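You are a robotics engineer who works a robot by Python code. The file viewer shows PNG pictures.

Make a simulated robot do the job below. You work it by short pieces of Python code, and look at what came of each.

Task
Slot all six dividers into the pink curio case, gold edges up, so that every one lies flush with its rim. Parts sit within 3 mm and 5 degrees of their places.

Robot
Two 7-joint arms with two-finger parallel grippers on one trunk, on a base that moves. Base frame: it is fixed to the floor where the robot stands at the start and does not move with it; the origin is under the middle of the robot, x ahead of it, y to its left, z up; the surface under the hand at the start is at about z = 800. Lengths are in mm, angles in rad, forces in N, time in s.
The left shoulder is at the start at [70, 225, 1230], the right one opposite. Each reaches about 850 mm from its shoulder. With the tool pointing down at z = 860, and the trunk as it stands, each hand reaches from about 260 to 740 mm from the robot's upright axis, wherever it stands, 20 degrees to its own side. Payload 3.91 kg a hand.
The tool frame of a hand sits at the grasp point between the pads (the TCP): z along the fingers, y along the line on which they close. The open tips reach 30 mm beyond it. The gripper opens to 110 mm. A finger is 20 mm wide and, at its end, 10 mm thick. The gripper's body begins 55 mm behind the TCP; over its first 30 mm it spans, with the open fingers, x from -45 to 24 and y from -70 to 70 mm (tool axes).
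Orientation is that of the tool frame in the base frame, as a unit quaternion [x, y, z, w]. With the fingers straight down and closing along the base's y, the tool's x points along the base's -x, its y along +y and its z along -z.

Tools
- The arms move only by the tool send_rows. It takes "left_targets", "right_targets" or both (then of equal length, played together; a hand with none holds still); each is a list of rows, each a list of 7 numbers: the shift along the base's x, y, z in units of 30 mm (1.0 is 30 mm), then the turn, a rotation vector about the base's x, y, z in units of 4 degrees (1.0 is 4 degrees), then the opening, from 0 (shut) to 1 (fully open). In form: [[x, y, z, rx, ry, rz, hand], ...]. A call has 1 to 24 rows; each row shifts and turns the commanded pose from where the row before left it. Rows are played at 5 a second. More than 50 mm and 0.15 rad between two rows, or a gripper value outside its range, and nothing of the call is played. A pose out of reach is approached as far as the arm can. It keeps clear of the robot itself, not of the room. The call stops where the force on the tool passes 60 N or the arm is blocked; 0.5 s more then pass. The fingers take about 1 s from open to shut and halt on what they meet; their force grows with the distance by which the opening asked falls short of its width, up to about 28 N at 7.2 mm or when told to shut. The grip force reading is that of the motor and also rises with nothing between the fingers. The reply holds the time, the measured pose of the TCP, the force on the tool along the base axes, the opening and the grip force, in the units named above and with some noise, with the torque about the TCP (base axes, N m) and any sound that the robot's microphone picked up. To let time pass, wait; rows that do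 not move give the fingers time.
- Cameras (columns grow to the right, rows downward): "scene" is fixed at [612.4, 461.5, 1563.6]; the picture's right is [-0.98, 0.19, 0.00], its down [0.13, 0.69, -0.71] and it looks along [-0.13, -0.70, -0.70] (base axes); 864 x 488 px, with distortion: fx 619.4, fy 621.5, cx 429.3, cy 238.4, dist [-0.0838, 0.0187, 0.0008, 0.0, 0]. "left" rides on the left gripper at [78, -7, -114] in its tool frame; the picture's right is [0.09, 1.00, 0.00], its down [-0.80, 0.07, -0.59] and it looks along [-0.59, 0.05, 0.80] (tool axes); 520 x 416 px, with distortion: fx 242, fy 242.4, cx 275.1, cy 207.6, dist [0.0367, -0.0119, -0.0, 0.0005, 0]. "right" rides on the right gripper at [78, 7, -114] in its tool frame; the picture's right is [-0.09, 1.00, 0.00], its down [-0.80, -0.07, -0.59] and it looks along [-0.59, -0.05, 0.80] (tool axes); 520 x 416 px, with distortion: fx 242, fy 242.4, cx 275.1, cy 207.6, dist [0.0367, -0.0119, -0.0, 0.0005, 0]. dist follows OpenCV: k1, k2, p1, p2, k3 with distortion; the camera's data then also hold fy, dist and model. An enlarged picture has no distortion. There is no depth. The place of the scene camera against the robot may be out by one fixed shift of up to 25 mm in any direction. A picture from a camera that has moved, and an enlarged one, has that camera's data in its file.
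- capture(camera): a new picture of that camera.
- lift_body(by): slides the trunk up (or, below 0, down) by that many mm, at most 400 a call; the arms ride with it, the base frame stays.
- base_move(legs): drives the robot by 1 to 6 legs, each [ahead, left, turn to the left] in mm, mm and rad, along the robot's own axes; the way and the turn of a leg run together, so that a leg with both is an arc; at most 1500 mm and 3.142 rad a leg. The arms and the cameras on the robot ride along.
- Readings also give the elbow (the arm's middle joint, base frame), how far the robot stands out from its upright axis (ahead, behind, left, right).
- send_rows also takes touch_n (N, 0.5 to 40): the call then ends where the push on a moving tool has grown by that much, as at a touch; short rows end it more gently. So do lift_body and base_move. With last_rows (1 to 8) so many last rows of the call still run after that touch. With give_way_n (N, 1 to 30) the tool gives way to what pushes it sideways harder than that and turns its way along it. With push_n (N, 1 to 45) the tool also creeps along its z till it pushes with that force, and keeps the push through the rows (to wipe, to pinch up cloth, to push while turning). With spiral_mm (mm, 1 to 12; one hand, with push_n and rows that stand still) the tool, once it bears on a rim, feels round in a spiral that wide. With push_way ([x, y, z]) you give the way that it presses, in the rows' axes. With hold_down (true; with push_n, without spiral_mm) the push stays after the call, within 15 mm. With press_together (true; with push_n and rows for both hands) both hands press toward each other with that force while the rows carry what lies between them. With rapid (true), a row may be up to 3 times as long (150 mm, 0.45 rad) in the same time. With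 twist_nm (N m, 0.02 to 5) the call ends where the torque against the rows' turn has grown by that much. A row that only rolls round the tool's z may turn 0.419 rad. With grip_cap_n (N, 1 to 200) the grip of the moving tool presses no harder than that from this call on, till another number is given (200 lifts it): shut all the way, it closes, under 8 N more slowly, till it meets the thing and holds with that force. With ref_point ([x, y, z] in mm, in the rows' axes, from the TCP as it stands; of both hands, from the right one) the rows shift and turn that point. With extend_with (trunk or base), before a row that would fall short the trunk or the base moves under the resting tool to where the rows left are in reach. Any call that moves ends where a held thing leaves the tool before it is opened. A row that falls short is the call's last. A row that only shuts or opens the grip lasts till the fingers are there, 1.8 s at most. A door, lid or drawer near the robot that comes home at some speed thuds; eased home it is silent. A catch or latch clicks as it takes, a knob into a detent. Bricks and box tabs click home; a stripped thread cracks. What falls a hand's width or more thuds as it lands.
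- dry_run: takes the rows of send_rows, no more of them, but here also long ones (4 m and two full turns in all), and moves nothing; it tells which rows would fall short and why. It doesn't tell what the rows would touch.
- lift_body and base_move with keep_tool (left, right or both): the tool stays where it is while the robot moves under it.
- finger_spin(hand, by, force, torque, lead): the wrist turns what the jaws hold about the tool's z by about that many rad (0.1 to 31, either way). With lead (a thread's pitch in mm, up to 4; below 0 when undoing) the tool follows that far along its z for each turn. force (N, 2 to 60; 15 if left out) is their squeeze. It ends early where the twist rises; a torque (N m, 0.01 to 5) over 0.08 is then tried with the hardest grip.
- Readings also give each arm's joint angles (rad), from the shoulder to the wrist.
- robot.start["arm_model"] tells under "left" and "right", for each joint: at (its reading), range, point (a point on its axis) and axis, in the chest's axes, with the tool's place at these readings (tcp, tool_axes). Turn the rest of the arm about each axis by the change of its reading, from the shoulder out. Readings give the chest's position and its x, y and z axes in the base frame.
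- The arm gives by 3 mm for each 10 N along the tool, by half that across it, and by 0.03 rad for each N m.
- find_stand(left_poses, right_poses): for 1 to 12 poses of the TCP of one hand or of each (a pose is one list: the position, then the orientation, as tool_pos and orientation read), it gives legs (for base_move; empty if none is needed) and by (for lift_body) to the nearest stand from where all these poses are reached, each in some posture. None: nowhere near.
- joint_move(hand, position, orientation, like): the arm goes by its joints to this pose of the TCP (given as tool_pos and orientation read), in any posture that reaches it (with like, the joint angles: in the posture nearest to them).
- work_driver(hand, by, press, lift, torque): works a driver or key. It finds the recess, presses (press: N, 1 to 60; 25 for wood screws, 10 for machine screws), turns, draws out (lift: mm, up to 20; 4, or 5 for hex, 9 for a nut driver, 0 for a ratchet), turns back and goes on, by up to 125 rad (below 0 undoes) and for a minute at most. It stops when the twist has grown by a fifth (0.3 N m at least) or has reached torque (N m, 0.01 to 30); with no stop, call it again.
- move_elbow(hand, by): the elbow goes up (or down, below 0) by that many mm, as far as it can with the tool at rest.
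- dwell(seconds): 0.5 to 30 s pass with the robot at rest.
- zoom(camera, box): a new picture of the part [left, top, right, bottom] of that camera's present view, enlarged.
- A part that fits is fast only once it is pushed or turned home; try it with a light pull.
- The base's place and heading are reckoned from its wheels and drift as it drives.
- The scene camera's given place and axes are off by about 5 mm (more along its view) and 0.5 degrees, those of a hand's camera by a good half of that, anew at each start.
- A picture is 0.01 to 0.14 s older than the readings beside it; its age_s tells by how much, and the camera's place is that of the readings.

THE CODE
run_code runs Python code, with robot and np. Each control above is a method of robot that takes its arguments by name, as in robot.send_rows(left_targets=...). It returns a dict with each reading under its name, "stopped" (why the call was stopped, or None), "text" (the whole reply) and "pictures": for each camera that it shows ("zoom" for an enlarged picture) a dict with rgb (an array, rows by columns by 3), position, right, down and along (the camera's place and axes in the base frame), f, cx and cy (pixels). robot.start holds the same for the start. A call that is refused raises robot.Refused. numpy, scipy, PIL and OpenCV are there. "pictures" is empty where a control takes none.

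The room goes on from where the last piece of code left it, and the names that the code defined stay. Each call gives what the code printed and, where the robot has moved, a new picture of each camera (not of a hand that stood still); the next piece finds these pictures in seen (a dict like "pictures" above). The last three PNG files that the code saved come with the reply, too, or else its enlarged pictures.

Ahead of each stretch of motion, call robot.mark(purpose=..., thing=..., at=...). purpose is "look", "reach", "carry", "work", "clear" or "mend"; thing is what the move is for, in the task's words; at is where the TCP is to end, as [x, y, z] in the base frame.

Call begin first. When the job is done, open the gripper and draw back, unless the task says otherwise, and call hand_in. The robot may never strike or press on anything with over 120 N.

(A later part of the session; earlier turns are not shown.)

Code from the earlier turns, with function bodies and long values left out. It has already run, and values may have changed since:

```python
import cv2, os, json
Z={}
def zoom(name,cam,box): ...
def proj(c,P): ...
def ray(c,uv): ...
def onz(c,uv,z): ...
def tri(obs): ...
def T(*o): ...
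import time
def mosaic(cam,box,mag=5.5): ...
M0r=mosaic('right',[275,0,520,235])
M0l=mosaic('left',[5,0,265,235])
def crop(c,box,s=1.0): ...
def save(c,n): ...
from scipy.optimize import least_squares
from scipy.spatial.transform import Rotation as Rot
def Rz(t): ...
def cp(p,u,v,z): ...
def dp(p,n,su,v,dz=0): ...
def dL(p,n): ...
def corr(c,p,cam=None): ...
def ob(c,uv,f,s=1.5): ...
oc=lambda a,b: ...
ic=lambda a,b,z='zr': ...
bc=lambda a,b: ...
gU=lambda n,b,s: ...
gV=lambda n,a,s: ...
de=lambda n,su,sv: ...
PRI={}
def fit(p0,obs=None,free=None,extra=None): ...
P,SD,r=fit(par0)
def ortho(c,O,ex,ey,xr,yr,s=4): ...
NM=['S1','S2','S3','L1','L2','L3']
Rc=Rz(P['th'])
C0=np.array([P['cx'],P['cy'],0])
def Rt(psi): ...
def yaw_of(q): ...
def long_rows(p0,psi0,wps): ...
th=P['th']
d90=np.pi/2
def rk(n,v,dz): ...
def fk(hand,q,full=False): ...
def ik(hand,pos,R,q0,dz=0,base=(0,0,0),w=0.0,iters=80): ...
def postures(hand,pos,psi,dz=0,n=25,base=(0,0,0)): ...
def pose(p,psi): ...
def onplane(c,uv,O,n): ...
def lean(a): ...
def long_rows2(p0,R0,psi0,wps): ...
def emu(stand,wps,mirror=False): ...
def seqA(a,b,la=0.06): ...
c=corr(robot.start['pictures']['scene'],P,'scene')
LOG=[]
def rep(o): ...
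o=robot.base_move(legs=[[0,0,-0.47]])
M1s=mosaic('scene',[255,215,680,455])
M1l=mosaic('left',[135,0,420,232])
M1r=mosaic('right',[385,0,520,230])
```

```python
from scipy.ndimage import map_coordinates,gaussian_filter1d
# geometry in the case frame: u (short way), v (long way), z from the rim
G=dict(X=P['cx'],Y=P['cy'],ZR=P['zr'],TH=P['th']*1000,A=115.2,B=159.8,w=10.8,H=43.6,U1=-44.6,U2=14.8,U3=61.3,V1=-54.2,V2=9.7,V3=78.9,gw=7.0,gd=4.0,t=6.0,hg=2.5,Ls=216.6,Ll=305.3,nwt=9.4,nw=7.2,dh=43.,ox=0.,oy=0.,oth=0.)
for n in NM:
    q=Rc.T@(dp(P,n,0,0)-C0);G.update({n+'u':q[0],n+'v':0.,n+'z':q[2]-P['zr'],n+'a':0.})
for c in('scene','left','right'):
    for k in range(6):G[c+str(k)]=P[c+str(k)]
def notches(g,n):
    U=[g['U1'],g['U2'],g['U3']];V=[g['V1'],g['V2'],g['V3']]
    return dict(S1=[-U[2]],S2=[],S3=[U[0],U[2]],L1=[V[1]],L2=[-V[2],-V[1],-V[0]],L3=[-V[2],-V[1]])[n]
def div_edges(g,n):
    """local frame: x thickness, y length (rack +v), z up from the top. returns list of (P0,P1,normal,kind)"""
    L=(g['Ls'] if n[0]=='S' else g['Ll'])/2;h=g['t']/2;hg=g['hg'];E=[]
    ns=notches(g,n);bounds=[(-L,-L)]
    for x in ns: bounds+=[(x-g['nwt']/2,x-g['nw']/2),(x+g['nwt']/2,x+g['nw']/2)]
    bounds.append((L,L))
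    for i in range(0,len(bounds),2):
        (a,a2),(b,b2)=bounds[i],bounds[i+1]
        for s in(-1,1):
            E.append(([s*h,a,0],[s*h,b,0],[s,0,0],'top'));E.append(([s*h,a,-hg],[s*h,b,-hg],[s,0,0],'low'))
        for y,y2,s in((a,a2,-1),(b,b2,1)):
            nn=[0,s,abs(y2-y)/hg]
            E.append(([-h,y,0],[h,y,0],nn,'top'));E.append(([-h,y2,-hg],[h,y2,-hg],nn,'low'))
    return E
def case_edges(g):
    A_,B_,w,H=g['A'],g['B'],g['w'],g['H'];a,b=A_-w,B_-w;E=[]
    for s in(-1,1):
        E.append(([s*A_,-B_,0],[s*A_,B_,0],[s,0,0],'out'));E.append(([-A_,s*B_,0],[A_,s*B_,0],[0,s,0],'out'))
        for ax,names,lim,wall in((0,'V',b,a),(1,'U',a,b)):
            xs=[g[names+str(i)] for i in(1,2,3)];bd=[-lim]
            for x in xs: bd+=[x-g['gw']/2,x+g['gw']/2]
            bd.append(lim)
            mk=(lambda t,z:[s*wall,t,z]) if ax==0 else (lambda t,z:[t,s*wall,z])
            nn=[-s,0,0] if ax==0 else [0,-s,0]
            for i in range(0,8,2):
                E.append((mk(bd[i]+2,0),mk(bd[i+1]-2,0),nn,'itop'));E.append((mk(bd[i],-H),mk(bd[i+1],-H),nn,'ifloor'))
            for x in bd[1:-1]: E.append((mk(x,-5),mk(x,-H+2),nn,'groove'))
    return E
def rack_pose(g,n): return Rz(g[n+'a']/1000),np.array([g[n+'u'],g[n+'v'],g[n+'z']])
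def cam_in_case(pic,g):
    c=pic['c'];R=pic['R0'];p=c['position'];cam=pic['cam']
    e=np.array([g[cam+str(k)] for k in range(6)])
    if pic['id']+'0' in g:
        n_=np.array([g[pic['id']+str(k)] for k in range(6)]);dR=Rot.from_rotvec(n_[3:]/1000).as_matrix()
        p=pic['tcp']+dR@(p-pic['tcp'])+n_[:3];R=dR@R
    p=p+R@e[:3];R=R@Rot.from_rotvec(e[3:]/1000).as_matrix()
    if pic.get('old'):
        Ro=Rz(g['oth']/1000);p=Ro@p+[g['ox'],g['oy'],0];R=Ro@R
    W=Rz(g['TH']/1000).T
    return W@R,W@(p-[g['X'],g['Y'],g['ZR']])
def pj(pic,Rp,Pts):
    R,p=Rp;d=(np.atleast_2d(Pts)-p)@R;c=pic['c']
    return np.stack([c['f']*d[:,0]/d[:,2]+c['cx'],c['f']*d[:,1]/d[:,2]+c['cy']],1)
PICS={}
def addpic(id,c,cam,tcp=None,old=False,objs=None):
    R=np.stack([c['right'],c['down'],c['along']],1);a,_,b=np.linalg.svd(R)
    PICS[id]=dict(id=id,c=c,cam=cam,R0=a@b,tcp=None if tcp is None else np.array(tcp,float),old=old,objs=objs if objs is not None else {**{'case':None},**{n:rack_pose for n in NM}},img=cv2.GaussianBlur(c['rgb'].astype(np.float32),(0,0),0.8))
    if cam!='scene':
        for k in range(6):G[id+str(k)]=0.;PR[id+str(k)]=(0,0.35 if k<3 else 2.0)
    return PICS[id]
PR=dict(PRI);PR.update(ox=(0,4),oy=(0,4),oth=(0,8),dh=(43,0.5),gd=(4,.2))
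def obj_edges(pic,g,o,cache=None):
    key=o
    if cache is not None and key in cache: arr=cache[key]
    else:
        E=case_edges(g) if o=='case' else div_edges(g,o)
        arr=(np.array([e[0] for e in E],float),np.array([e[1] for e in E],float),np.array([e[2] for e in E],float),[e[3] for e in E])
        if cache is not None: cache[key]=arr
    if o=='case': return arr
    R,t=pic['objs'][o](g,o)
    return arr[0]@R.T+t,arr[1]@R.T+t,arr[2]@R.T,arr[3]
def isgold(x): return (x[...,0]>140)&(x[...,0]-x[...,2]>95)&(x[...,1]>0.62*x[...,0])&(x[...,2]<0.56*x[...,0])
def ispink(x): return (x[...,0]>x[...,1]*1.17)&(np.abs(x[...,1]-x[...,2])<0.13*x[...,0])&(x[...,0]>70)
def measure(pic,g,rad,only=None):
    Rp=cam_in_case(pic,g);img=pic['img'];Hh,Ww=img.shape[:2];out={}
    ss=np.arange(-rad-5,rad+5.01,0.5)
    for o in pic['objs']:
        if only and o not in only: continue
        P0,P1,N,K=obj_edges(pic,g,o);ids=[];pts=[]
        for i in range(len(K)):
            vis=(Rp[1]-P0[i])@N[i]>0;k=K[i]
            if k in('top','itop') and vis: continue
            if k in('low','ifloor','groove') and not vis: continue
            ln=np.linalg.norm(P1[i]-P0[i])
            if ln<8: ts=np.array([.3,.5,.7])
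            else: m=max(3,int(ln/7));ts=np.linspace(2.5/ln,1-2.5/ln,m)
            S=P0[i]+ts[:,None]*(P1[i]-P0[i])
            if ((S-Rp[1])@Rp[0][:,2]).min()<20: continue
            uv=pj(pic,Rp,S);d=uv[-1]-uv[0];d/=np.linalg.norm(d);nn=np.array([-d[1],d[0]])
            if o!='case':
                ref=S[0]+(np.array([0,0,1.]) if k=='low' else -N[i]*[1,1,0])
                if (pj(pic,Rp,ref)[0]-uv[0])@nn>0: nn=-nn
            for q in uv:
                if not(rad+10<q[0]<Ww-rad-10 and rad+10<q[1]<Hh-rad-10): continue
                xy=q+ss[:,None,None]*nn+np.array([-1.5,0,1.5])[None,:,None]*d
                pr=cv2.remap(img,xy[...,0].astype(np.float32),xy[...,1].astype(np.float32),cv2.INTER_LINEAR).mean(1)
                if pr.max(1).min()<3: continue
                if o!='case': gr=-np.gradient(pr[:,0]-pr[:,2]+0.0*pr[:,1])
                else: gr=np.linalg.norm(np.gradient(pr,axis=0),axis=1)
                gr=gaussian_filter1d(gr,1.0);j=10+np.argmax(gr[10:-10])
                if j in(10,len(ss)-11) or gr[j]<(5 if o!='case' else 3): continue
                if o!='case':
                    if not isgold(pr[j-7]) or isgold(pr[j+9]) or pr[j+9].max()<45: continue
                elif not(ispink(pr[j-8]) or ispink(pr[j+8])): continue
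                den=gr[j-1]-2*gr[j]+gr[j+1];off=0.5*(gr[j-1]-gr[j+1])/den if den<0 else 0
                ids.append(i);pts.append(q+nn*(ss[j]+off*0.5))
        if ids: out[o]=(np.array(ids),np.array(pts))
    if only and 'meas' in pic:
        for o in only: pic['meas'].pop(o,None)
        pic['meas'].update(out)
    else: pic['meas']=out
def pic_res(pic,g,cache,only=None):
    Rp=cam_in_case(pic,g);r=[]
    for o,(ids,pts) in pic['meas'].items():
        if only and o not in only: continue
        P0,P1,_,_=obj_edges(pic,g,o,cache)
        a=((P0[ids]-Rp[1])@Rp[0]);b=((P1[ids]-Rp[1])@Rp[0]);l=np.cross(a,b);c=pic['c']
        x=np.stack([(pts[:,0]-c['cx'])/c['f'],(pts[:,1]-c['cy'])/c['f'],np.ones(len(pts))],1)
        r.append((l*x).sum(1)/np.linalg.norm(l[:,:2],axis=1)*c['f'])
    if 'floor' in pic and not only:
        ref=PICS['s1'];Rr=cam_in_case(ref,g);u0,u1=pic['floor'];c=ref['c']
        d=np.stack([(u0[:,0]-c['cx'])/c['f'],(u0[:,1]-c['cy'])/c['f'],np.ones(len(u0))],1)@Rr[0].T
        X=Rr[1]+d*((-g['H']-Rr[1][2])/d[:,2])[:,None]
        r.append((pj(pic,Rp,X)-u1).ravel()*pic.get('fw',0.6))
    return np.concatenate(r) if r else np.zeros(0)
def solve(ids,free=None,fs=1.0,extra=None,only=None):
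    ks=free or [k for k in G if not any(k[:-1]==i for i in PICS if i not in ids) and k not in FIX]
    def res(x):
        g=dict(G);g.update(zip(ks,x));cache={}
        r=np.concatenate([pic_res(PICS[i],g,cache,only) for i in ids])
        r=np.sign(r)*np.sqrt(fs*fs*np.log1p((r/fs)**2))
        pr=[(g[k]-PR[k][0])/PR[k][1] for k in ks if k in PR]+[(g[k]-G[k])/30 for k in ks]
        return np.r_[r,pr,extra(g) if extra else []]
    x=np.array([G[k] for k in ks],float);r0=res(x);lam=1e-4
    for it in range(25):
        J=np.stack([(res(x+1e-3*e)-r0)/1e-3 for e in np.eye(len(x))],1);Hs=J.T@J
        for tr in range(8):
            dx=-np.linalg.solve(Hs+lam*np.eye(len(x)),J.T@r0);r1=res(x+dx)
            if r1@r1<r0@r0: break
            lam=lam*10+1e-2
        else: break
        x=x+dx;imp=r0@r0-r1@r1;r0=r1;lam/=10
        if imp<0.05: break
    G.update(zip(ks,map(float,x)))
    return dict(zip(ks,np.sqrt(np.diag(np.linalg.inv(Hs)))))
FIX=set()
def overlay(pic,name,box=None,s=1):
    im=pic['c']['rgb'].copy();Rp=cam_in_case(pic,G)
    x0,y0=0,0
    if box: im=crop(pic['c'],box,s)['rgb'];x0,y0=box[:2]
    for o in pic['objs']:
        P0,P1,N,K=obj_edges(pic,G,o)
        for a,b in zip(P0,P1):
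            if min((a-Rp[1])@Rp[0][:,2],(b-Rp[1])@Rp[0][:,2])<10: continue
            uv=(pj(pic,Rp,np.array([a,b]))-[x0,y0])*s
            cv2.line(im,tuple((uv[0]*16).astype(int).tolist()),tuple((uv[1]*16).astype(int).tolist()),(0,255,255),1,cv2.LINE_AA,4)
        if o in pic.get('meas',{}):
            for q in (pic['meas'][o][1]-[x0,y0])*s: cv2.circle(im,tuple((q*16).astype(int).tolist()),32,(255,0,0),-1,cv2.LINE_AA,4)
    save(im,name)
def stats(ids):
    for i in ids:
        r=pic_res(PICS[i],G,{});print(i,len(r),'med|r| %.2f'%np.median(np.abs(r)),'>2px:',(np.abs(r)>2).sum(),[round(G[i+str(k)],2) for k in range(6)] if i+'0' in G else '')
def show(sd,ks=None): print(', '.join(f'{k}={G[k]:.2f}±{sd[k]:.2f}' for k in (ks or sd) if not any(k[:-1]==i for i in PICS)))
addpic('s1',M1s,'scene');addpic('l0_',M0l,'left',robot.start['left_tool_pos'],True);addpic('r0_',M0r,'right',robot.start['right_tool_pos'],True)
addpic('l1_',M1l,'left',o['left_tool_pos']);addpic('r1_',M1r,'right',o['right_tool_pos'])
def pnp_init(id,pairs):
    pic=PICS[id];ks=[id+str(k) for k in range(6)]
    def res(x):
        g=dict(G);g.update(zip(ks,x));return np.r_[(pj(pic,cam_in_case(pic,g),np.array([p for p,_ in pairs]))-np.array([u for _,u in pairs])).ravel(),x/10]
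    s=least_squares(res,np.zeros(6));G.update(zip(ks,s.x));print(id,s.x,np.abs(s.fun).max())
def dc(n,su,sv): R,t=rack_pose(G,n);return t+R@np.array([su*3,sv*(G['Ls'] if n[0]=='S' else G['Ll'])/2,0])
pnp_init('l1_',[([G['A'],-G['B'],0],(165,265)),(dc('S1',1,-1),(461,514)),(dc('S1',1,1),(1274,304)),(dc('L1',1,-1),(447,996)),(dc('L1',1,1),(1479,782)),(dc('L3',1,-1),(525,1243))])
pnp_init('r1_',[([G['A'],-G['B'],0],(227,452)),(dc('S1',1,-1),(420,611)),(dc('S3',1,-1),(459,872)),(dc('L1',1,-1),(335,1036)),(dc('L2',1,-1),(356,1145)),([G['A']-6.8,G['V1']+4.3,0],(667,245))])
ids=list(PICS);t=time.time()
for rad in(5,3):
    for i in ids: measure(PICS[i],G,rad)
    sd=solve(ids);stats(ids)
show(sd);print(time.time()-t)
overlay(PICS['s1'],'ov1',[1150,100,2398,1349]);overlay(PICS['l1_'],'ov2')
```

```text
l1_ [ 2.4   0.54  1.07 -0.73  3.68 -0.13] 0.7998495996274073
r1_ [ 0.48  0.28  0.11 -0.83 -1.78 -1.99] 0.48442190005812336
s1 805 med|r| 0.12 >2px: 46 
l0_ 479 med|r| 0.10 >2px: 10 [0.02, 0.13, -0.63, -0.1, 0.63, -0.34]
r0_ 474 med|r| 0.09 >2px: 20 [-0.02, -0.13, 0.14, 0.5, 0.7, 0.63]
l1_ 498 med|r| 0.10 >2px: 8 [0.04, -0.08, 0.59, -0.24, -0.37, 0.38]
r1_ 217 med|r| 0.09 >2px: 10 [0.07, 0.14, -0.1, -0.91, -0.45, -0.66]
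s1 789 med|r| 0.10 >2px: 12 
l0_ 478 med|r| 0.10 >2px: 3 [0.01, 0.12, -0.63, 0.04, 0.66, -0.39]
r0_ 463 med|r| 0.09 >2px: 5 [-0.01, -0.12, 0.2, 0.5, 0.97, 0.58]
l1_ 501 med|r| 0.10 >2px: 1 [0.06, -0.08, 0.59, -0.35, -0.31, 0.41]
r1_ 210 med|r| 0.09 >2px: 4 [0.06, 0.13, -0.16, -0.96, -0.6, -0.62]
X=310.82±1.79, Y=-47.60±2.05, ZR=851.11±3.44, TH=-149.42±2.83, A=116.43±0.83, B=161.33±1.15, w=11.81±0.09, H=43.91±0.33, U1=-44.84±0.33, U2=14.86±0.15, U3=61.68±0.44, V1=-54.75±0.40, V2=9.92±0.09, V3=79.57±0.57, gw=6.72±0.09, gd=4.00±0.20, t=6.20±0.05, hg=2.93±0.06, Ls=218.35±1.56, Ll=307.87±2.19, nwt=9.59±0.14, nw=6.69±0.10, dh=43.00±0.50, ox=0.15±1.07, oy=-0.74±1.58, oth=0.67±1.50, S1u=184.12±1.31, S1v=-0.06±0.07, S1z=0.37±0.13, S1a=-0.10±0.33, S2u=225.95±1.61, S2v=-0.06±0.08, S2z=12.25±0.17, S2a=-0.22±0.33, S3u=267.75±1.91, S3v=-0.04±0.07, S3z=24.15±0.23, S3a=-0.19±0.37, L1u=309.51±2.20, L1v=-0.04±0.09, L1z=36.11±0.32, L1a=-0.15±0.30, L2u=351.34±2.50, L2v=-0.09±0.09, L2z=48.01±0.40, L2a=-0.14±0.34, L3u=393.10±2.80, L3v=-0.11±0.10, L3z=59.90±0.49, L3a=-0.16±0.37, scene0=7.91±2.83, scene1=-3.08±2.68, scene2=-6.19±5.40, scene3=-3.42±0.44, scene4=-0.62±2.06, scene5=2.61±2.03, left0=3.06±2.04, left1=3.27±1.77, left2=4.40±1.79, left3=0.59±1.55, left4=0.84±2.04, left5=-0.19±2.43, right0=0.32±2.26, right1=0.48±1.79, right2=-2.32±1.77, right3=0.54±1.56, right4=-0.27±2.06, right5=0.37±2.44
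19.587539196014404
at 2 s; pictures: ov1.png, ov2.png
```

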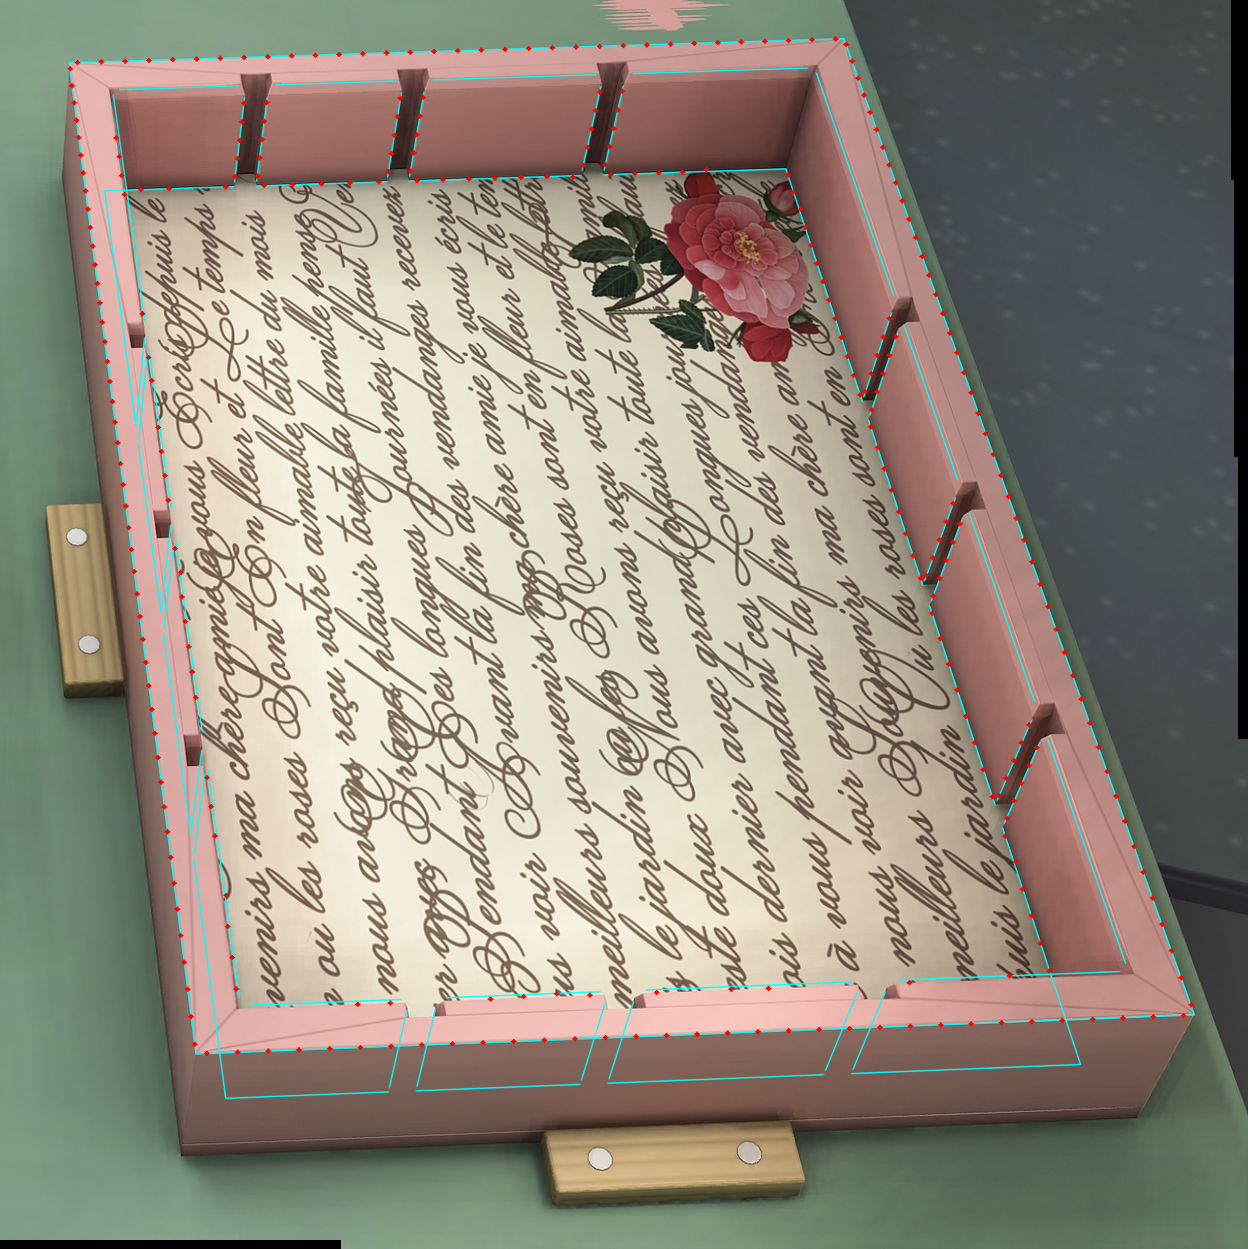

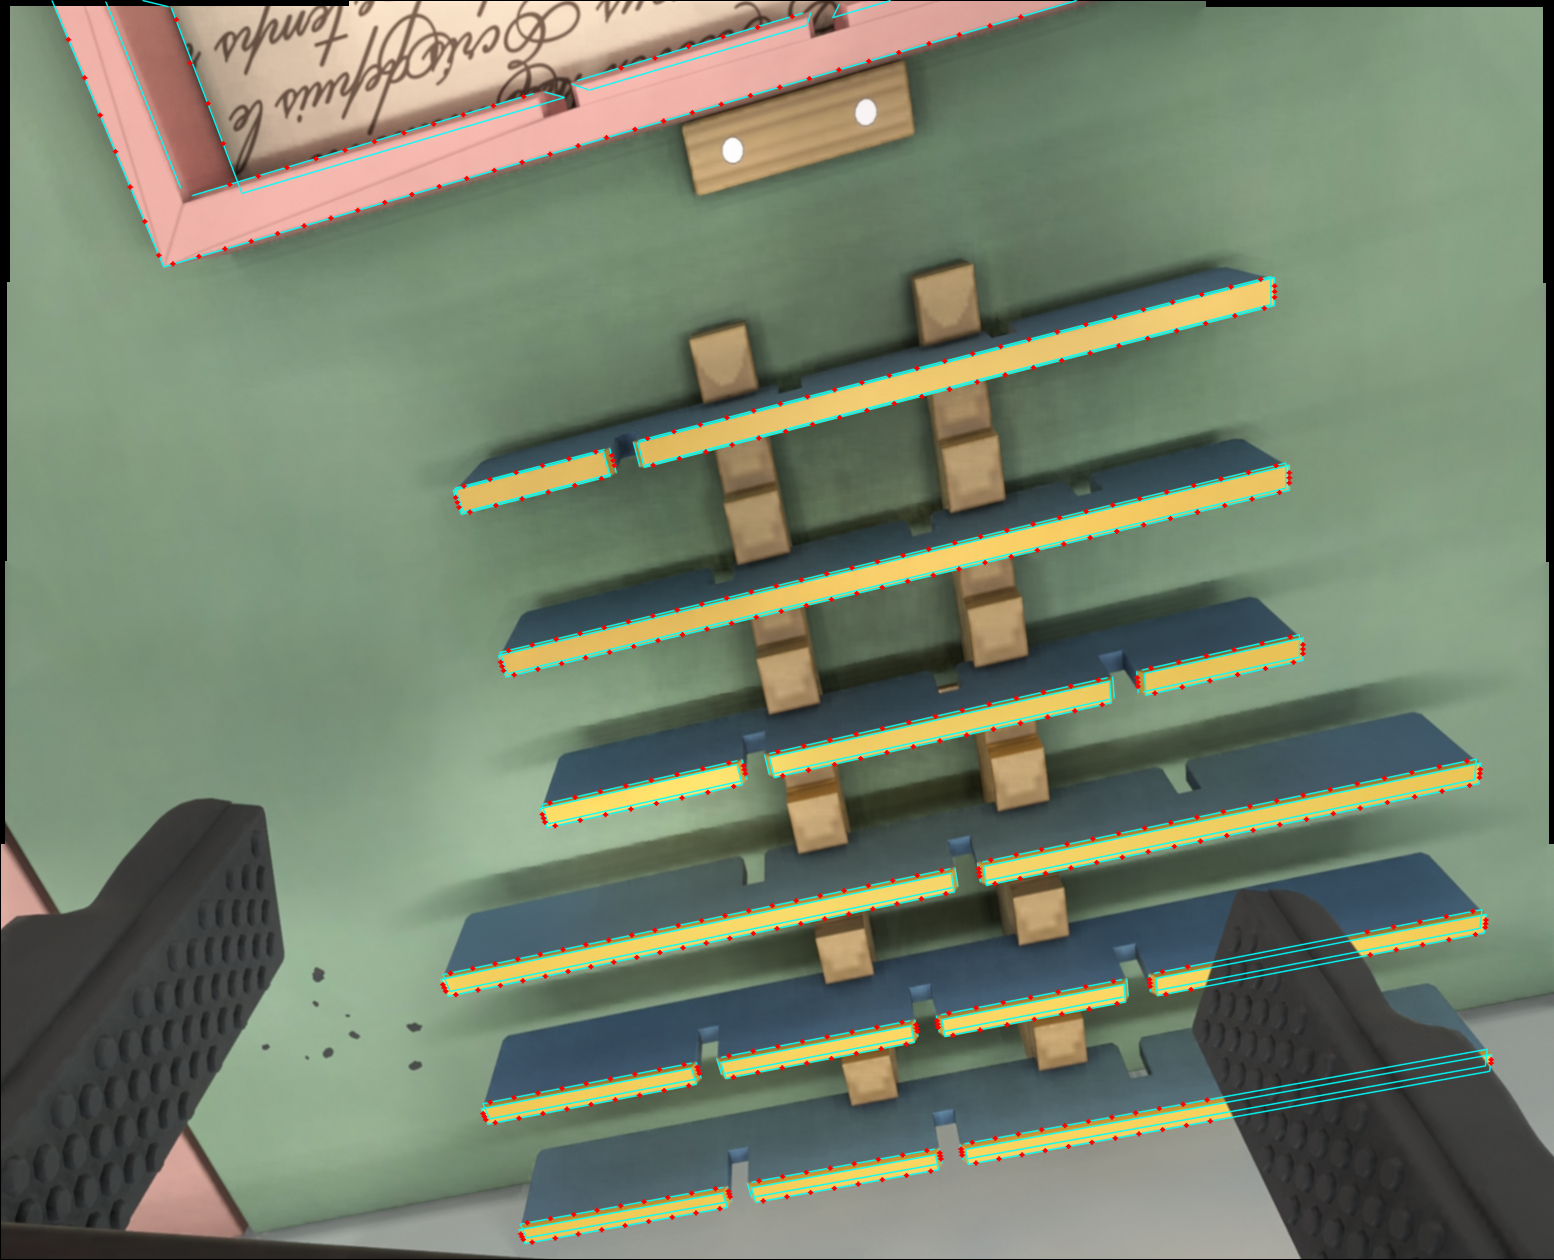

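```python
from scipy.interpolate import make_interp_spline
G.update(ch=1.4,chz=3.0);PR.update(ch=(1.4,0.3),chz=(3,0.3))
_ce=case_edges
def case_edges(g):
    E=[]
    for P0,P1,N,k in _ce(g):
        if k=='itop':
            N=np.array(N,float);nn=N*g['chz']+[0,0,g['ch']]
            E.append((np.array(P0)-N*g['ch'],np.array(P1)-N*g['ch'],nn,'itop'))
        else: E.append((P0,P1,N,k))
    return E
for i in ids: measure(PICS[i],G,3)
sd=solve(ids);stats(ids);show(sd,['X','Y','ZR','TH','A','B','w','H','ch','Ll','Ls','L2u','L2z'])
def W(u,v,z): return np.array([G['X'],G['Y'],G['ZR']])+Rz(G['TH']/1000)@np.array([u,v,z],float)
def toC(p): return Rz(G['TH']/1000).T@(np.array(p)-[G['X'],G['Y'],G['ZR']])
def RW(deg,la=0.):
    """tool rotation in base frame; deg: yaw relative to the case; la: lean of the hand's top toward -u"""
    t=G['TH']/1000;return Rot.from_rotvec(-Rz(t)[:,1]*la)*Rt(t+np.radians(deg))
def smooth(s): return s*s*(3-2*s)
def bez(pts,s):
    pts=[np.array(p,float) for p in pts]
    while len(pts)>1: pts=[a*(1-s)+b*s for a,b in zip(pts[:-1],pts[1:])]
    return pts[0]
def rows_from(ps,Rs,ops):
    rows=[]
    for i in range(1,len(ps)):
        d=ps[i]-ps[i-1];r=(Rs[i]*Rs[i-1].inv()).as_rotvec()
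        assert np.linalg.norm(d)<49.5 and np.linalg.norm(r)<0.1495,(i,np.linalg.norm(d),np.linalg.norm(r))
        rows.append([float(v) for v in list(d/30)+list(np.degrees(r)/4)+[ops[i]]])
    return rows
def trap(n,ramp=2):
    v=np.array([min(1,(i+1)/(ramp+1),(n-i)/(ramp+1)) for i in range(n)]);return np.r_[0,np.cumsum(v)/v.sum()]
def turn_path(R0,R1,dyaw,fr):
    """yaw by dyaw about base z, the remaining small tilt blended in"""
    rest=(R1*(Rot.from_euler('z',dyaw)*R0).inv()).as_rotvec()
    return [Rot.from_rotvec(rest*f)*Rot.from_euler('z',dyaw*f)*R0 for f in fr]
def near(a,ref): return a+2*np.pi*np.round((ref-a)/(2*np.pi))
def dyaw(R0,R1,approx): return near(yaw_of(R1.as_quat())-yaw_of(R0.as_quat()),np.radians(approx))
p0=np.array(o['left_tool_pos']);R0=Rt(-0.47)
p1=W(G['L2u'],8,G['L2z']+58);R1=RW(-90)
fr=trap(12);ps=[bez([p0,p0*0.3+p1*0.7+[0,0,30],p1],f) for f in fr];Rs=turn_path(R0,R1,dyaw(R0,R1,-72),fr)
ops=[max(0.24,1-0.76*i/7) for i in range(13)]
rows=rows_from(ps,Rs,ops);print(robot.dry_run(left_targets=rows)['text'])
robot.mark(purpose='reach',thing='long divider with three top notches',at=p1.round(1).tolist())
o=robot.send_rows(left_targets=rows);rep(o);CMD=[p1,R1];print(p1,np.degrees(yaw_of(R1.as_quat())))
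```

```text
s1 772 med|r| 0.09 >2px: 1 
l0_ 475 med|r| 0.09 >2px: 3 [0.02, 0.1, -0.56, 0.17, 0.96, -0.31]
r0_ 463 med|r| 0.10 >2px: 6 [-0.02, -0.1, 0.15, 0.54, 1.16, 0.55]
l1_ 484 med|r| 0.10 >2px: 1 [0.05, -0.07, 0.52, -0.48, -0.38, 0.38]
r1_ 214 med|r| 0.08 >2px: 4 [0.04, 0.1, -0.11, -0.94, -0.5, -0.56]
X=309.99±1.80, Y=-47.71±2.05, ZR=851.33±3.44, TH=-149.39±2.83, A=116.35±0.83, B=161.18±1.15, w=11.93±0.09, H=43.63±0.33, ch=1.01±0.07, Ll=307.64±2.19, Ls=218.18±1.56, L2u=351.10±2.50, L2z=47.72±0.40
every row is in reach
t 4.8 stopped None | pos [657.9, -92.7, 957.8] yaw -98.19 z-axis(mrad) [1.9 7. ] F [-0.7, 0.3, 0.3] M [0.01, 0.04, 0.0] open 26.5 grip 0.0 
  q [1.859, 0.304, -2.292, 1.023, -1.155, 0.552, 1.059]
[658.37 -92.05 957.05] -98.5594901424674
at 5 s; pictures: scene, left
```

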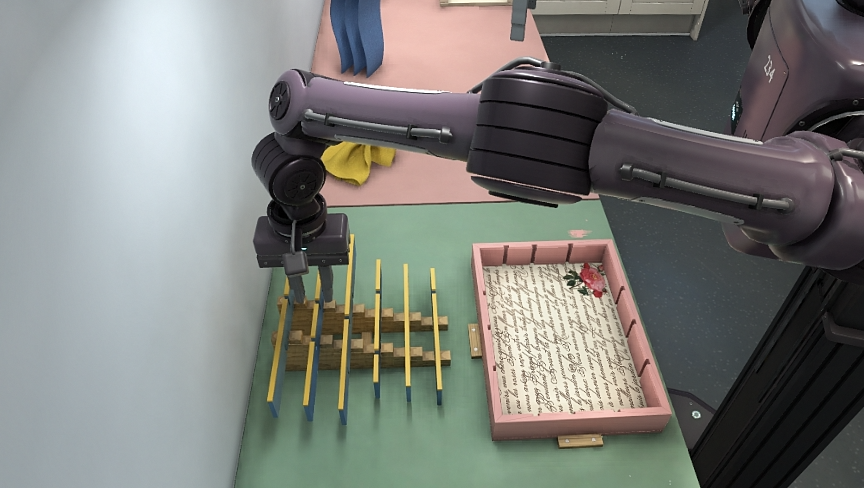

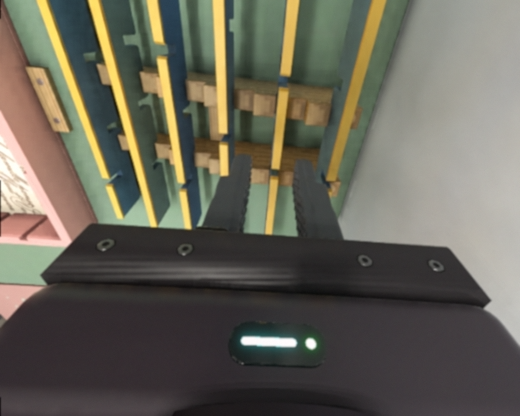

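```python
M2l=mosaic('left',[0,0,420,245],mag=3.5);save(M2l,'M2l')
addpic('l2_',M2l,'left',o['left_tool_pos'])
def lock(id,rads=(25,12,6,3),only=None,free=None):
    for rad in rads:
        measure(PICS[id],G,rad,only);solve([id],free=free or [id+str(k) for k in range(6)],fs=max(1,rad/3),only=only)
    stats([id])
for k in range(6):PR['l2_%d'%k]=(0,5 if k<3 else 10)
lock('l2_');overlay(PICS['l2_'],'ov')
S2z=mosaic('scene',[245,200,375,330]);save(S2z,'S2z')
```

```text
l2_ 272 med|r| 0.12 >2px: 7 [-1.17, 2.52, -0.73, 3.15, 2.96, -0.0]
at 5 s; pictures: M2l.png, ov.png, S2z.png
```

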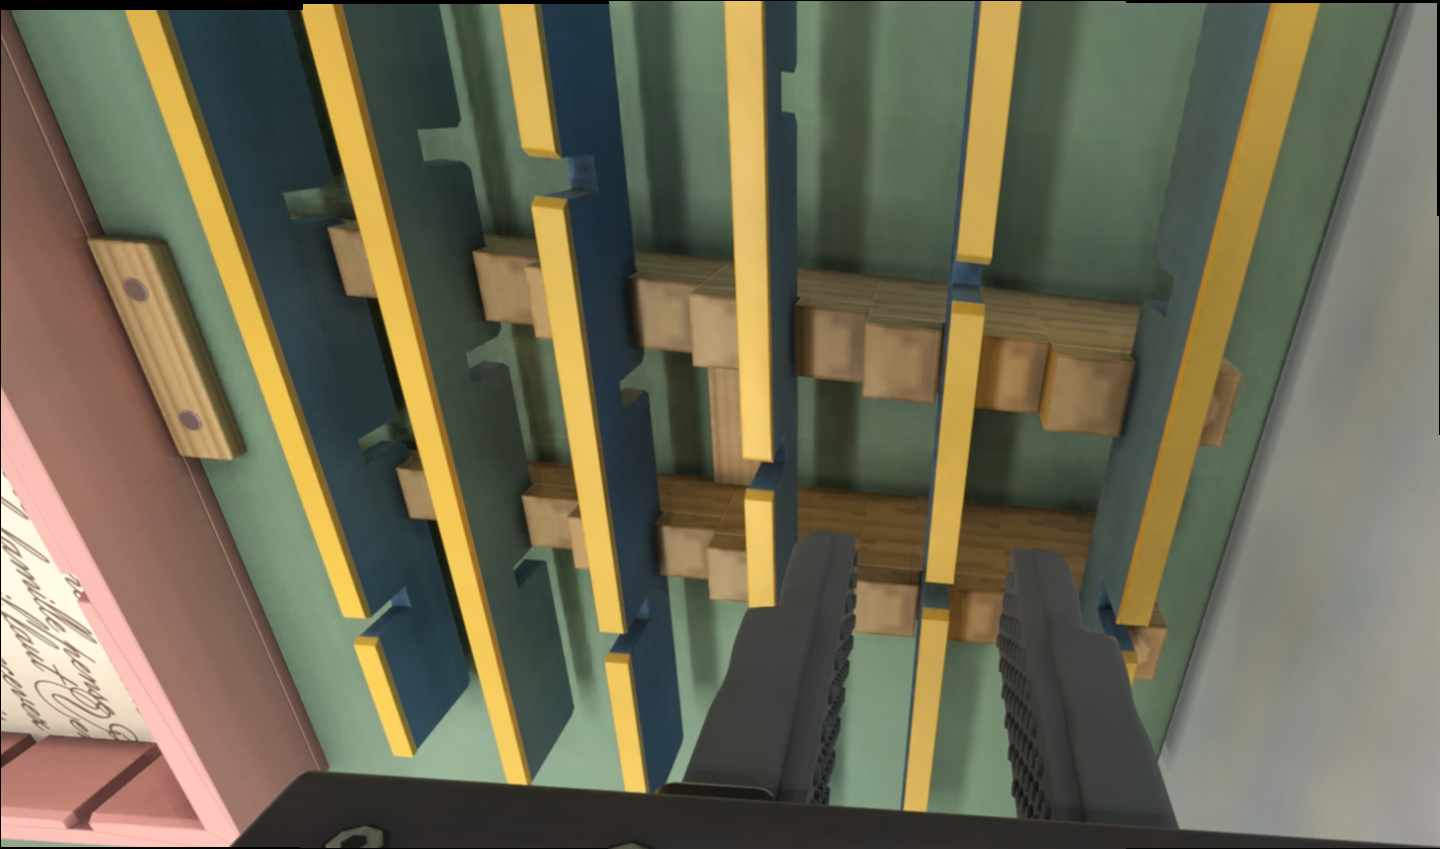

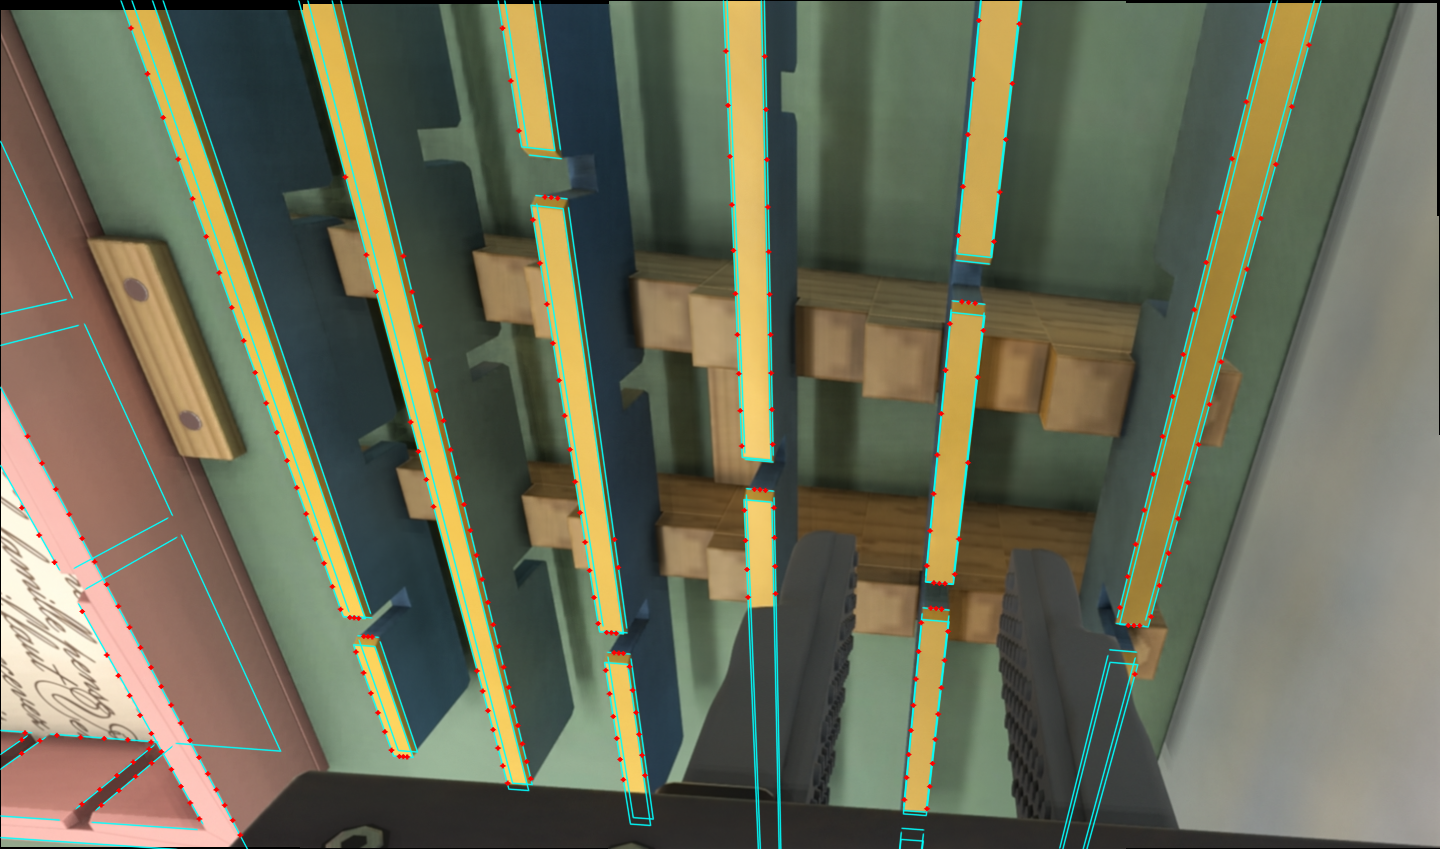

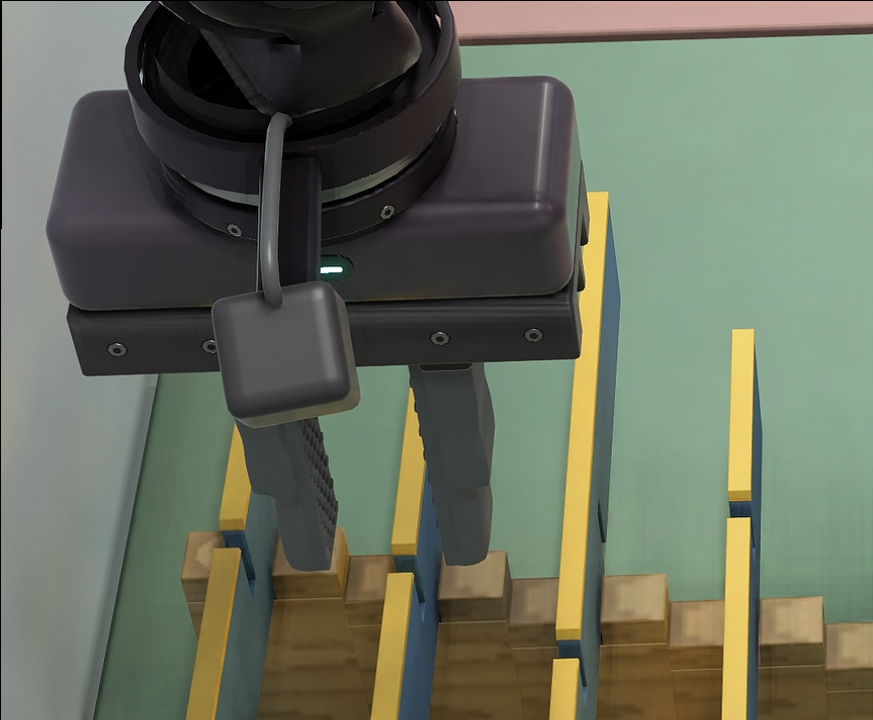

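```python
def tight(id):
    for k in range(6):PR[id+str(k)]=(0,0.4 if k<3 else 2.0)
tight('l2_');ids=list(PICS)
sd=solve(ids);measure(PICS['l2_'],G,3);sd=solve(ids);stats(ids);show(sd,['X','Y','ZR','TH','A','B','Ll','Ls','L2u','L2z','L3u','ox','oy','oth']+['left%d'%k for k in range(6)]+['scene%d'%k for k in range(6)])
def tool_in_case(id,o):
    """tool pose in the case frame, from the hand picture's fitted camera pose"""
    pic=PICS[id];R,p=cam_in_case(pic,G)
    e=np.array([G['left%d'%k] for k in range(6)])
    Rm=R@Rot.from_rotvec(e[3:]/1000).as_matrix().T;pm=p-Rm@e[:3]
    Rt_=Rm@CAMR.T;return Rt_,pm-Rt_@CAMP
ests=[]
for oo,c in((robot.start,M0l),(LOG[0],M1l),(LOG[1],M2l)):
    TR=Rot.from_quat(oo['left_orientation']).as_matrix();Rm=np.stack([c['right'],c['down'],c['along']],1)
    ests.append((TR.T@Rm,TR.T@(c['position']-oo['left_tool_pos'])));print(ests[-1][1],(Rot.from_matrix(ests[-1][0]).as_rotvec()*1000))
CAMR=Rot.from_matrix([e[0] for e in ests]).mean().as_matrix();CAMP=np.mean([e[1] for e in ests],0)
TRc,Tpc=tool_in_case('l2_',o);print('tool in case',Tpc,'\n',TRc*1000,'reading',toC(o['left_tool_pos']))
def rayc(pic,uv,c=None):
    R,p=cam_in_case(pic,G);c=c or pic['c'];d=R@np.array([(uv[0]-c['cx'])/c['f'],(uv[1]-c['cy'])/c['f'],1]);return p,d/np.linalg.norm(d)
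def hit(pic,uv,O,n,c=None):
    p,d=rayc(pic,uv,c);return p+d*((np.array(O)-p)@n)/(d@np.array(n))
for uv in[(855,540),(1015,552),(857,575),(1006,590)]: print('hand',TRc.T@(hit(PICS['l2_'],uv,Tpc+TRc[:,2]*30,TRc[:,2])-Tpc))
for uv in[(85,376),(579,358),(117,349),(534,335),(440,338),(47,228),(583,205)]: print('scene',TRc.T@(hit(PICS['s1'],uv,Tpc+TRc[:,0]*22,TRc[:,0],S2z)-Tpc))
for uv in[(333,568),(444,562),(287,565),(487,560)]: print('scene tips',TRc.T@(hit(PICS['s1'],uv,Tpc+TRc[:,2]*30,TRc[:,2],S2z)-Tpc))
print('wall/table',[hit(PICS['s1'],uv,[0,0,-49.5],[0,0,1.],S2z) for uv in[(158,380),(95,715)]],[hit(PICS['l2_'],uv,[0,0,-49.5],[0,0,1.]) for uv in[(1397,10),(1165,745)]])
c=crop(M2l,[840,250,1140,660],3);save(c,'c1');Z['c1']=c
```

```text
s1 772 med|r| 0.09 >2px: 0 
l0_ 475 med|r| 0.09 >2px: 3 [0.02, 0.09, -0.54, 0.98, 0.27, -0.2]
r0_ 463 med|r| 0.11 >2px: 6 [-0.02, -0.1, 0.15, 0.51, 1.14, 0.57]
l1_ 484 med|r| 0.10 >2px: 1 [0.1, -0.09, 0.52, -0.08, -1.58, 0.21]
r1_ 214 med|r| 0.09 >2px: 4 [0.05, 0.08, -0.11, -0.86, -0.53, -0.78]
l2_ 272 med|r| 0.11 >2px: 7 [-0.03, 0.08, -0.01, 1.98, 1.5, -0.1]
X=310.14±0.87, Y=-49.86±0.90, ZR=852.77±1.99, TH=-150.91±2.59, A=115.95±0.28, B=160.64±0.39, Ll=306.58±0.75, Ls=217.43±0.53, L2u=349.89±0.85, L2z=47.67±0.23, L3u=391.47±0.95, ox=-0.57±0.86, oy=-0.97±1.05, oth=0.15±1.42, left0=0.48±0.68, left1=3.36±1.20, left2=4.33±1.45, left3=2.27±1.24, left4=-0.44±1.82, left5=0.36±2.23, scene0=7.79±1.81, scene1=-5.34±1.46, scene2=-1.56±2.13, scene3=-3.18±0.43, scene4=0.76±1.90, scene5=3.37±1.85
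[  78.83   -7.9  -113.54] [-513.58 -469.67 1427.89]
[  80.39   -7.38 -111.94] [-511.86 -472.68 1426.42]
[  76.63   -8.69 -112.86] [-514.92 -474.3  1427.15]
tool in case [349.47   7.76 105.26] 
 [[  -7.37  999.97   -1.05]
 [ 999.95    7.37    6.61]
 [   6.62   -1.   -999.98]] reading [350.25   9.93 105.03]
hand [  7.91 -16.6   30.  ]
hand [ 8.15 12.33 30.  ]
hand [  1.   -16.02  30.  ]
hand [ 0.38 11.74 30.  ]
scene [ 22.    51.88 -55.74]
scene [ 22.   -57.02 -55.55]
scene [ 22.    43.31 -63.95]
scene [ 22.   -47.86 -63.44]
scene [ 22.   -27.25 -63.6 ]
scene [  22.     50.96 -101.6 ]
scene [  22.    -62.29 -102.65]
scene tips [ 7.65 11.04 30.  ]
scene tips [  7.14 -15.68  30.  ]
scene tips [ 6.13 22.27 30.  ]
scene tips [  7.05 -26.06  30.  ]
wall/table [array([ 449.81, -164.63,  -49.5 ]), array([449.76, -38.08, -49.5 ])] [array([449.96, 108.97, -49.5 ]), array([ 450.73, -116.83,  -49.5 ])]
at 5 s; pictures: c1.png
```

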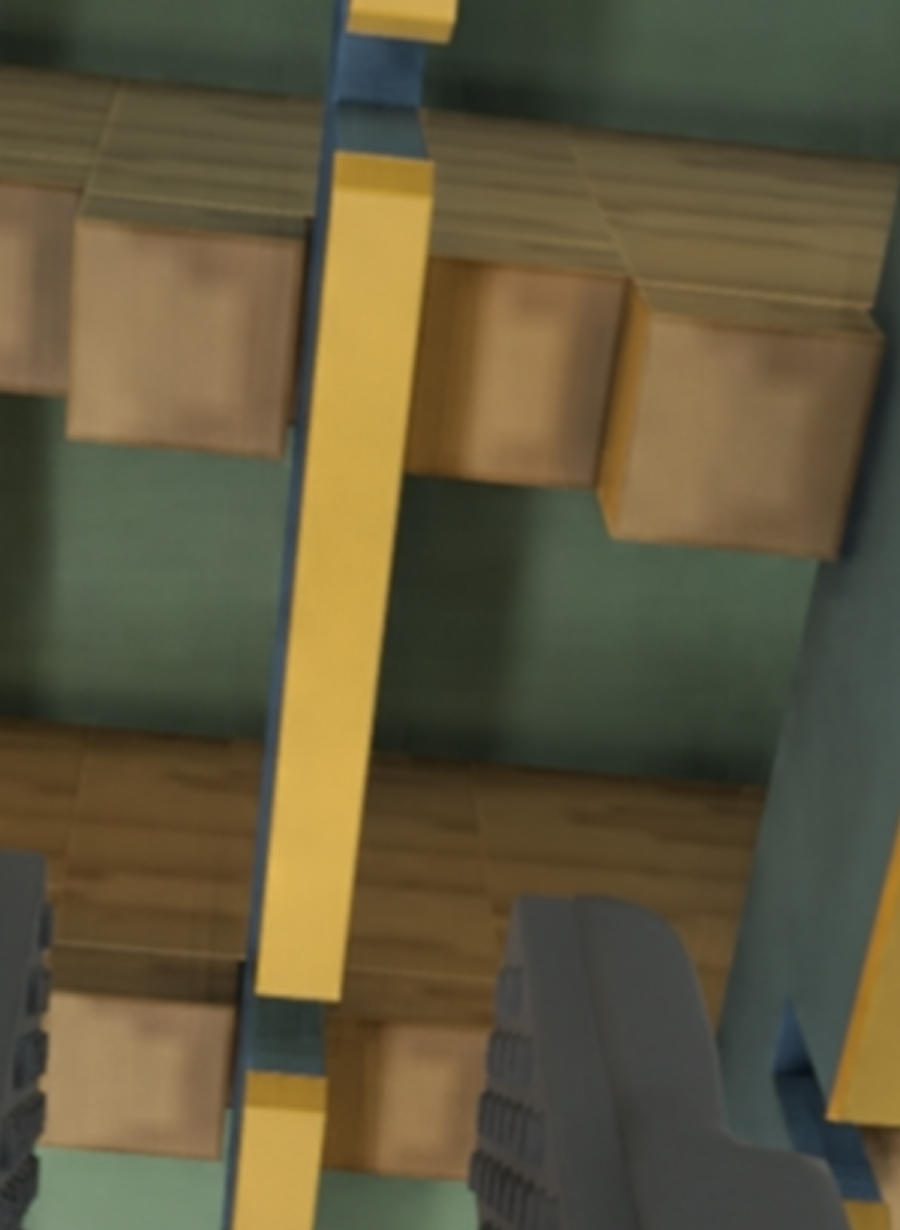

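```python
for i in range(6):
    c=robot.capture(camera='left');pc=c['pictures']['left']
    print(c.get('time_s'),c.get('left_tool_pos'),c.get('left_orientation'),c.get('left_joint angles'),pc['position'],(pc['along']*1000).round(1),pc['age_s'])
print(c.keys());print(c['text'])
for oo in (robot.start,LOG[0],LOG[1]):
    p,R=fk('left',oo['left_joint angles']);CA=np.array(oo['chest axes'])
    print(np.array(oo['chest position'])+CA.T@p-oo['left_tool_pos'],(Rot.from_matrix(CA.T@R)*Rot.from_quat(oo['left_orientation']).inv()).as_rotvec()*1000)
```

```text
None None None None [ 660.   -16.4 1071.2] [ -32.7 -590.2 -806.5] 0.034
None None None None [ 660.   -16.4 1071.2] [ -32.7 -590.2 -806.5] 0.034
None None None None [ 660.   -16.4 1071.2] [ -32.7 -590.2 -806.5] 0.034
None None None None [ 660.   -16.4 1071.2] [ -32.7 -590.2 -806.5] 0.034
None None None None [ 660.   -16.4 1071.2] [ -32.7 -590.2 -806.5] 0.034
None None None None [ 660.   -16.4 1071.2] [ -32.7 -590.2 -806.5] 0.034
dict_keys(['stopped', 'text', 'taken', 'pictures'])
taken
[-3.69 -0.01  2.08] [-0.92 -3.8   1.82]
[-5.01  1.7   1.87] [-4.17 -4.21  1.85]
[-2.97  1.99  1.98] [-3.68 -0.93 -0.06]
at 5 s; pictures: none, as the robot has not moved
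```

```python
def Rcase(deg,la=0.): return Rot.from_rotvec([0,-la,0])*Rt(np.radians(deg))
def c2b(v): return Rz(G['TH']/1000)@np.array(v,float)
def step_rows(dp_c,dR_c,n,op,early=True,ramp=1):
    """shift and small turn given in the case frame; the sideways part and the turn come early"""
    fr=trap(n,ramp);f2=np.minimum(1,fr*1.6) if early else fr
    d=c2b(dp_c);rv=c2b(dR_c)
    ps=[np.array([d[0]*b,d[1]*b,d[2]*a]) for a,b in zip(fr,f2)];Rs=[Rot.from_rotvec(rv*b) for b in f2]
    return rows_from(ps,Rs,[op]*(n+1))
def send(rows,**k):
    global o
    o=robot.send_rows(left_targets=rows,**k);rep(o);return o
Tp_true=Tpc+TRc[:,1]*-2.2
tgt=np.array([G['L2u'],8,G['L2z']+4]);dR=(Rcase(-90)*Rot.from_matrix(TRc).inv()).as_rotvec();print(tgt-Tp_true,dR*1000)
robot.mark(purpose='reach',thing='long divider with three top notches',at=(np.array(o['left_tool_pos'])+c2b(tgt-Tp_true)).round(1).tolist())
send(step_rows(tgt-Tp_true,dR,5,0.24));print(toC(o['left_tool_pos']))
```

```text
[  2.63   0.26 -53.6 ] [-6.62 -1.03 -7.37]
t 6.8 stopped None | pos [659.3, -90.6, 904.1] yaw -98.60 z-axis(mrad) [ 1.3 -1.5] F [-0.9, -0.4, -0.3] M [-0.02, 0.0, -0.01] open 26.5 grip 0.0 
  q [1.73, 0.309, -2.239, 0.962, -1.119, 0.468, 1.028]
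[351.32  12.22  51.33]
at 7 s; pictures: scene, left
```

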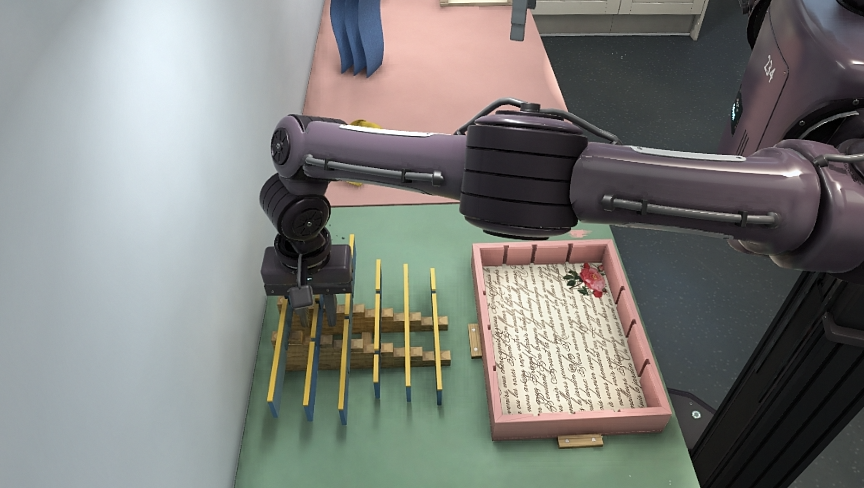

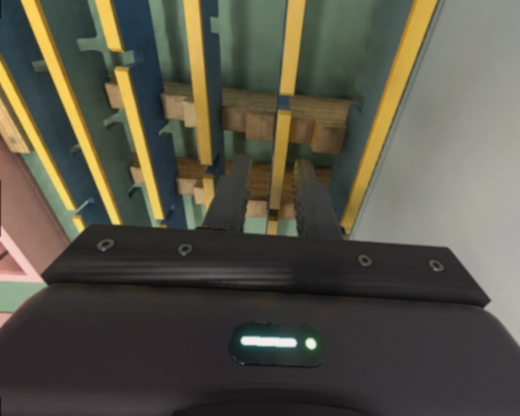

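```python
M3l=mosaic('left',[0,0,470,290],mag=3.2);save(M3l,'M3l')
S3z=mosaic('scene',[250,230,375,345]);save(S3z,'S3z')
```

```text
at 7 s; pictures: M3l.png, S3z.png
```

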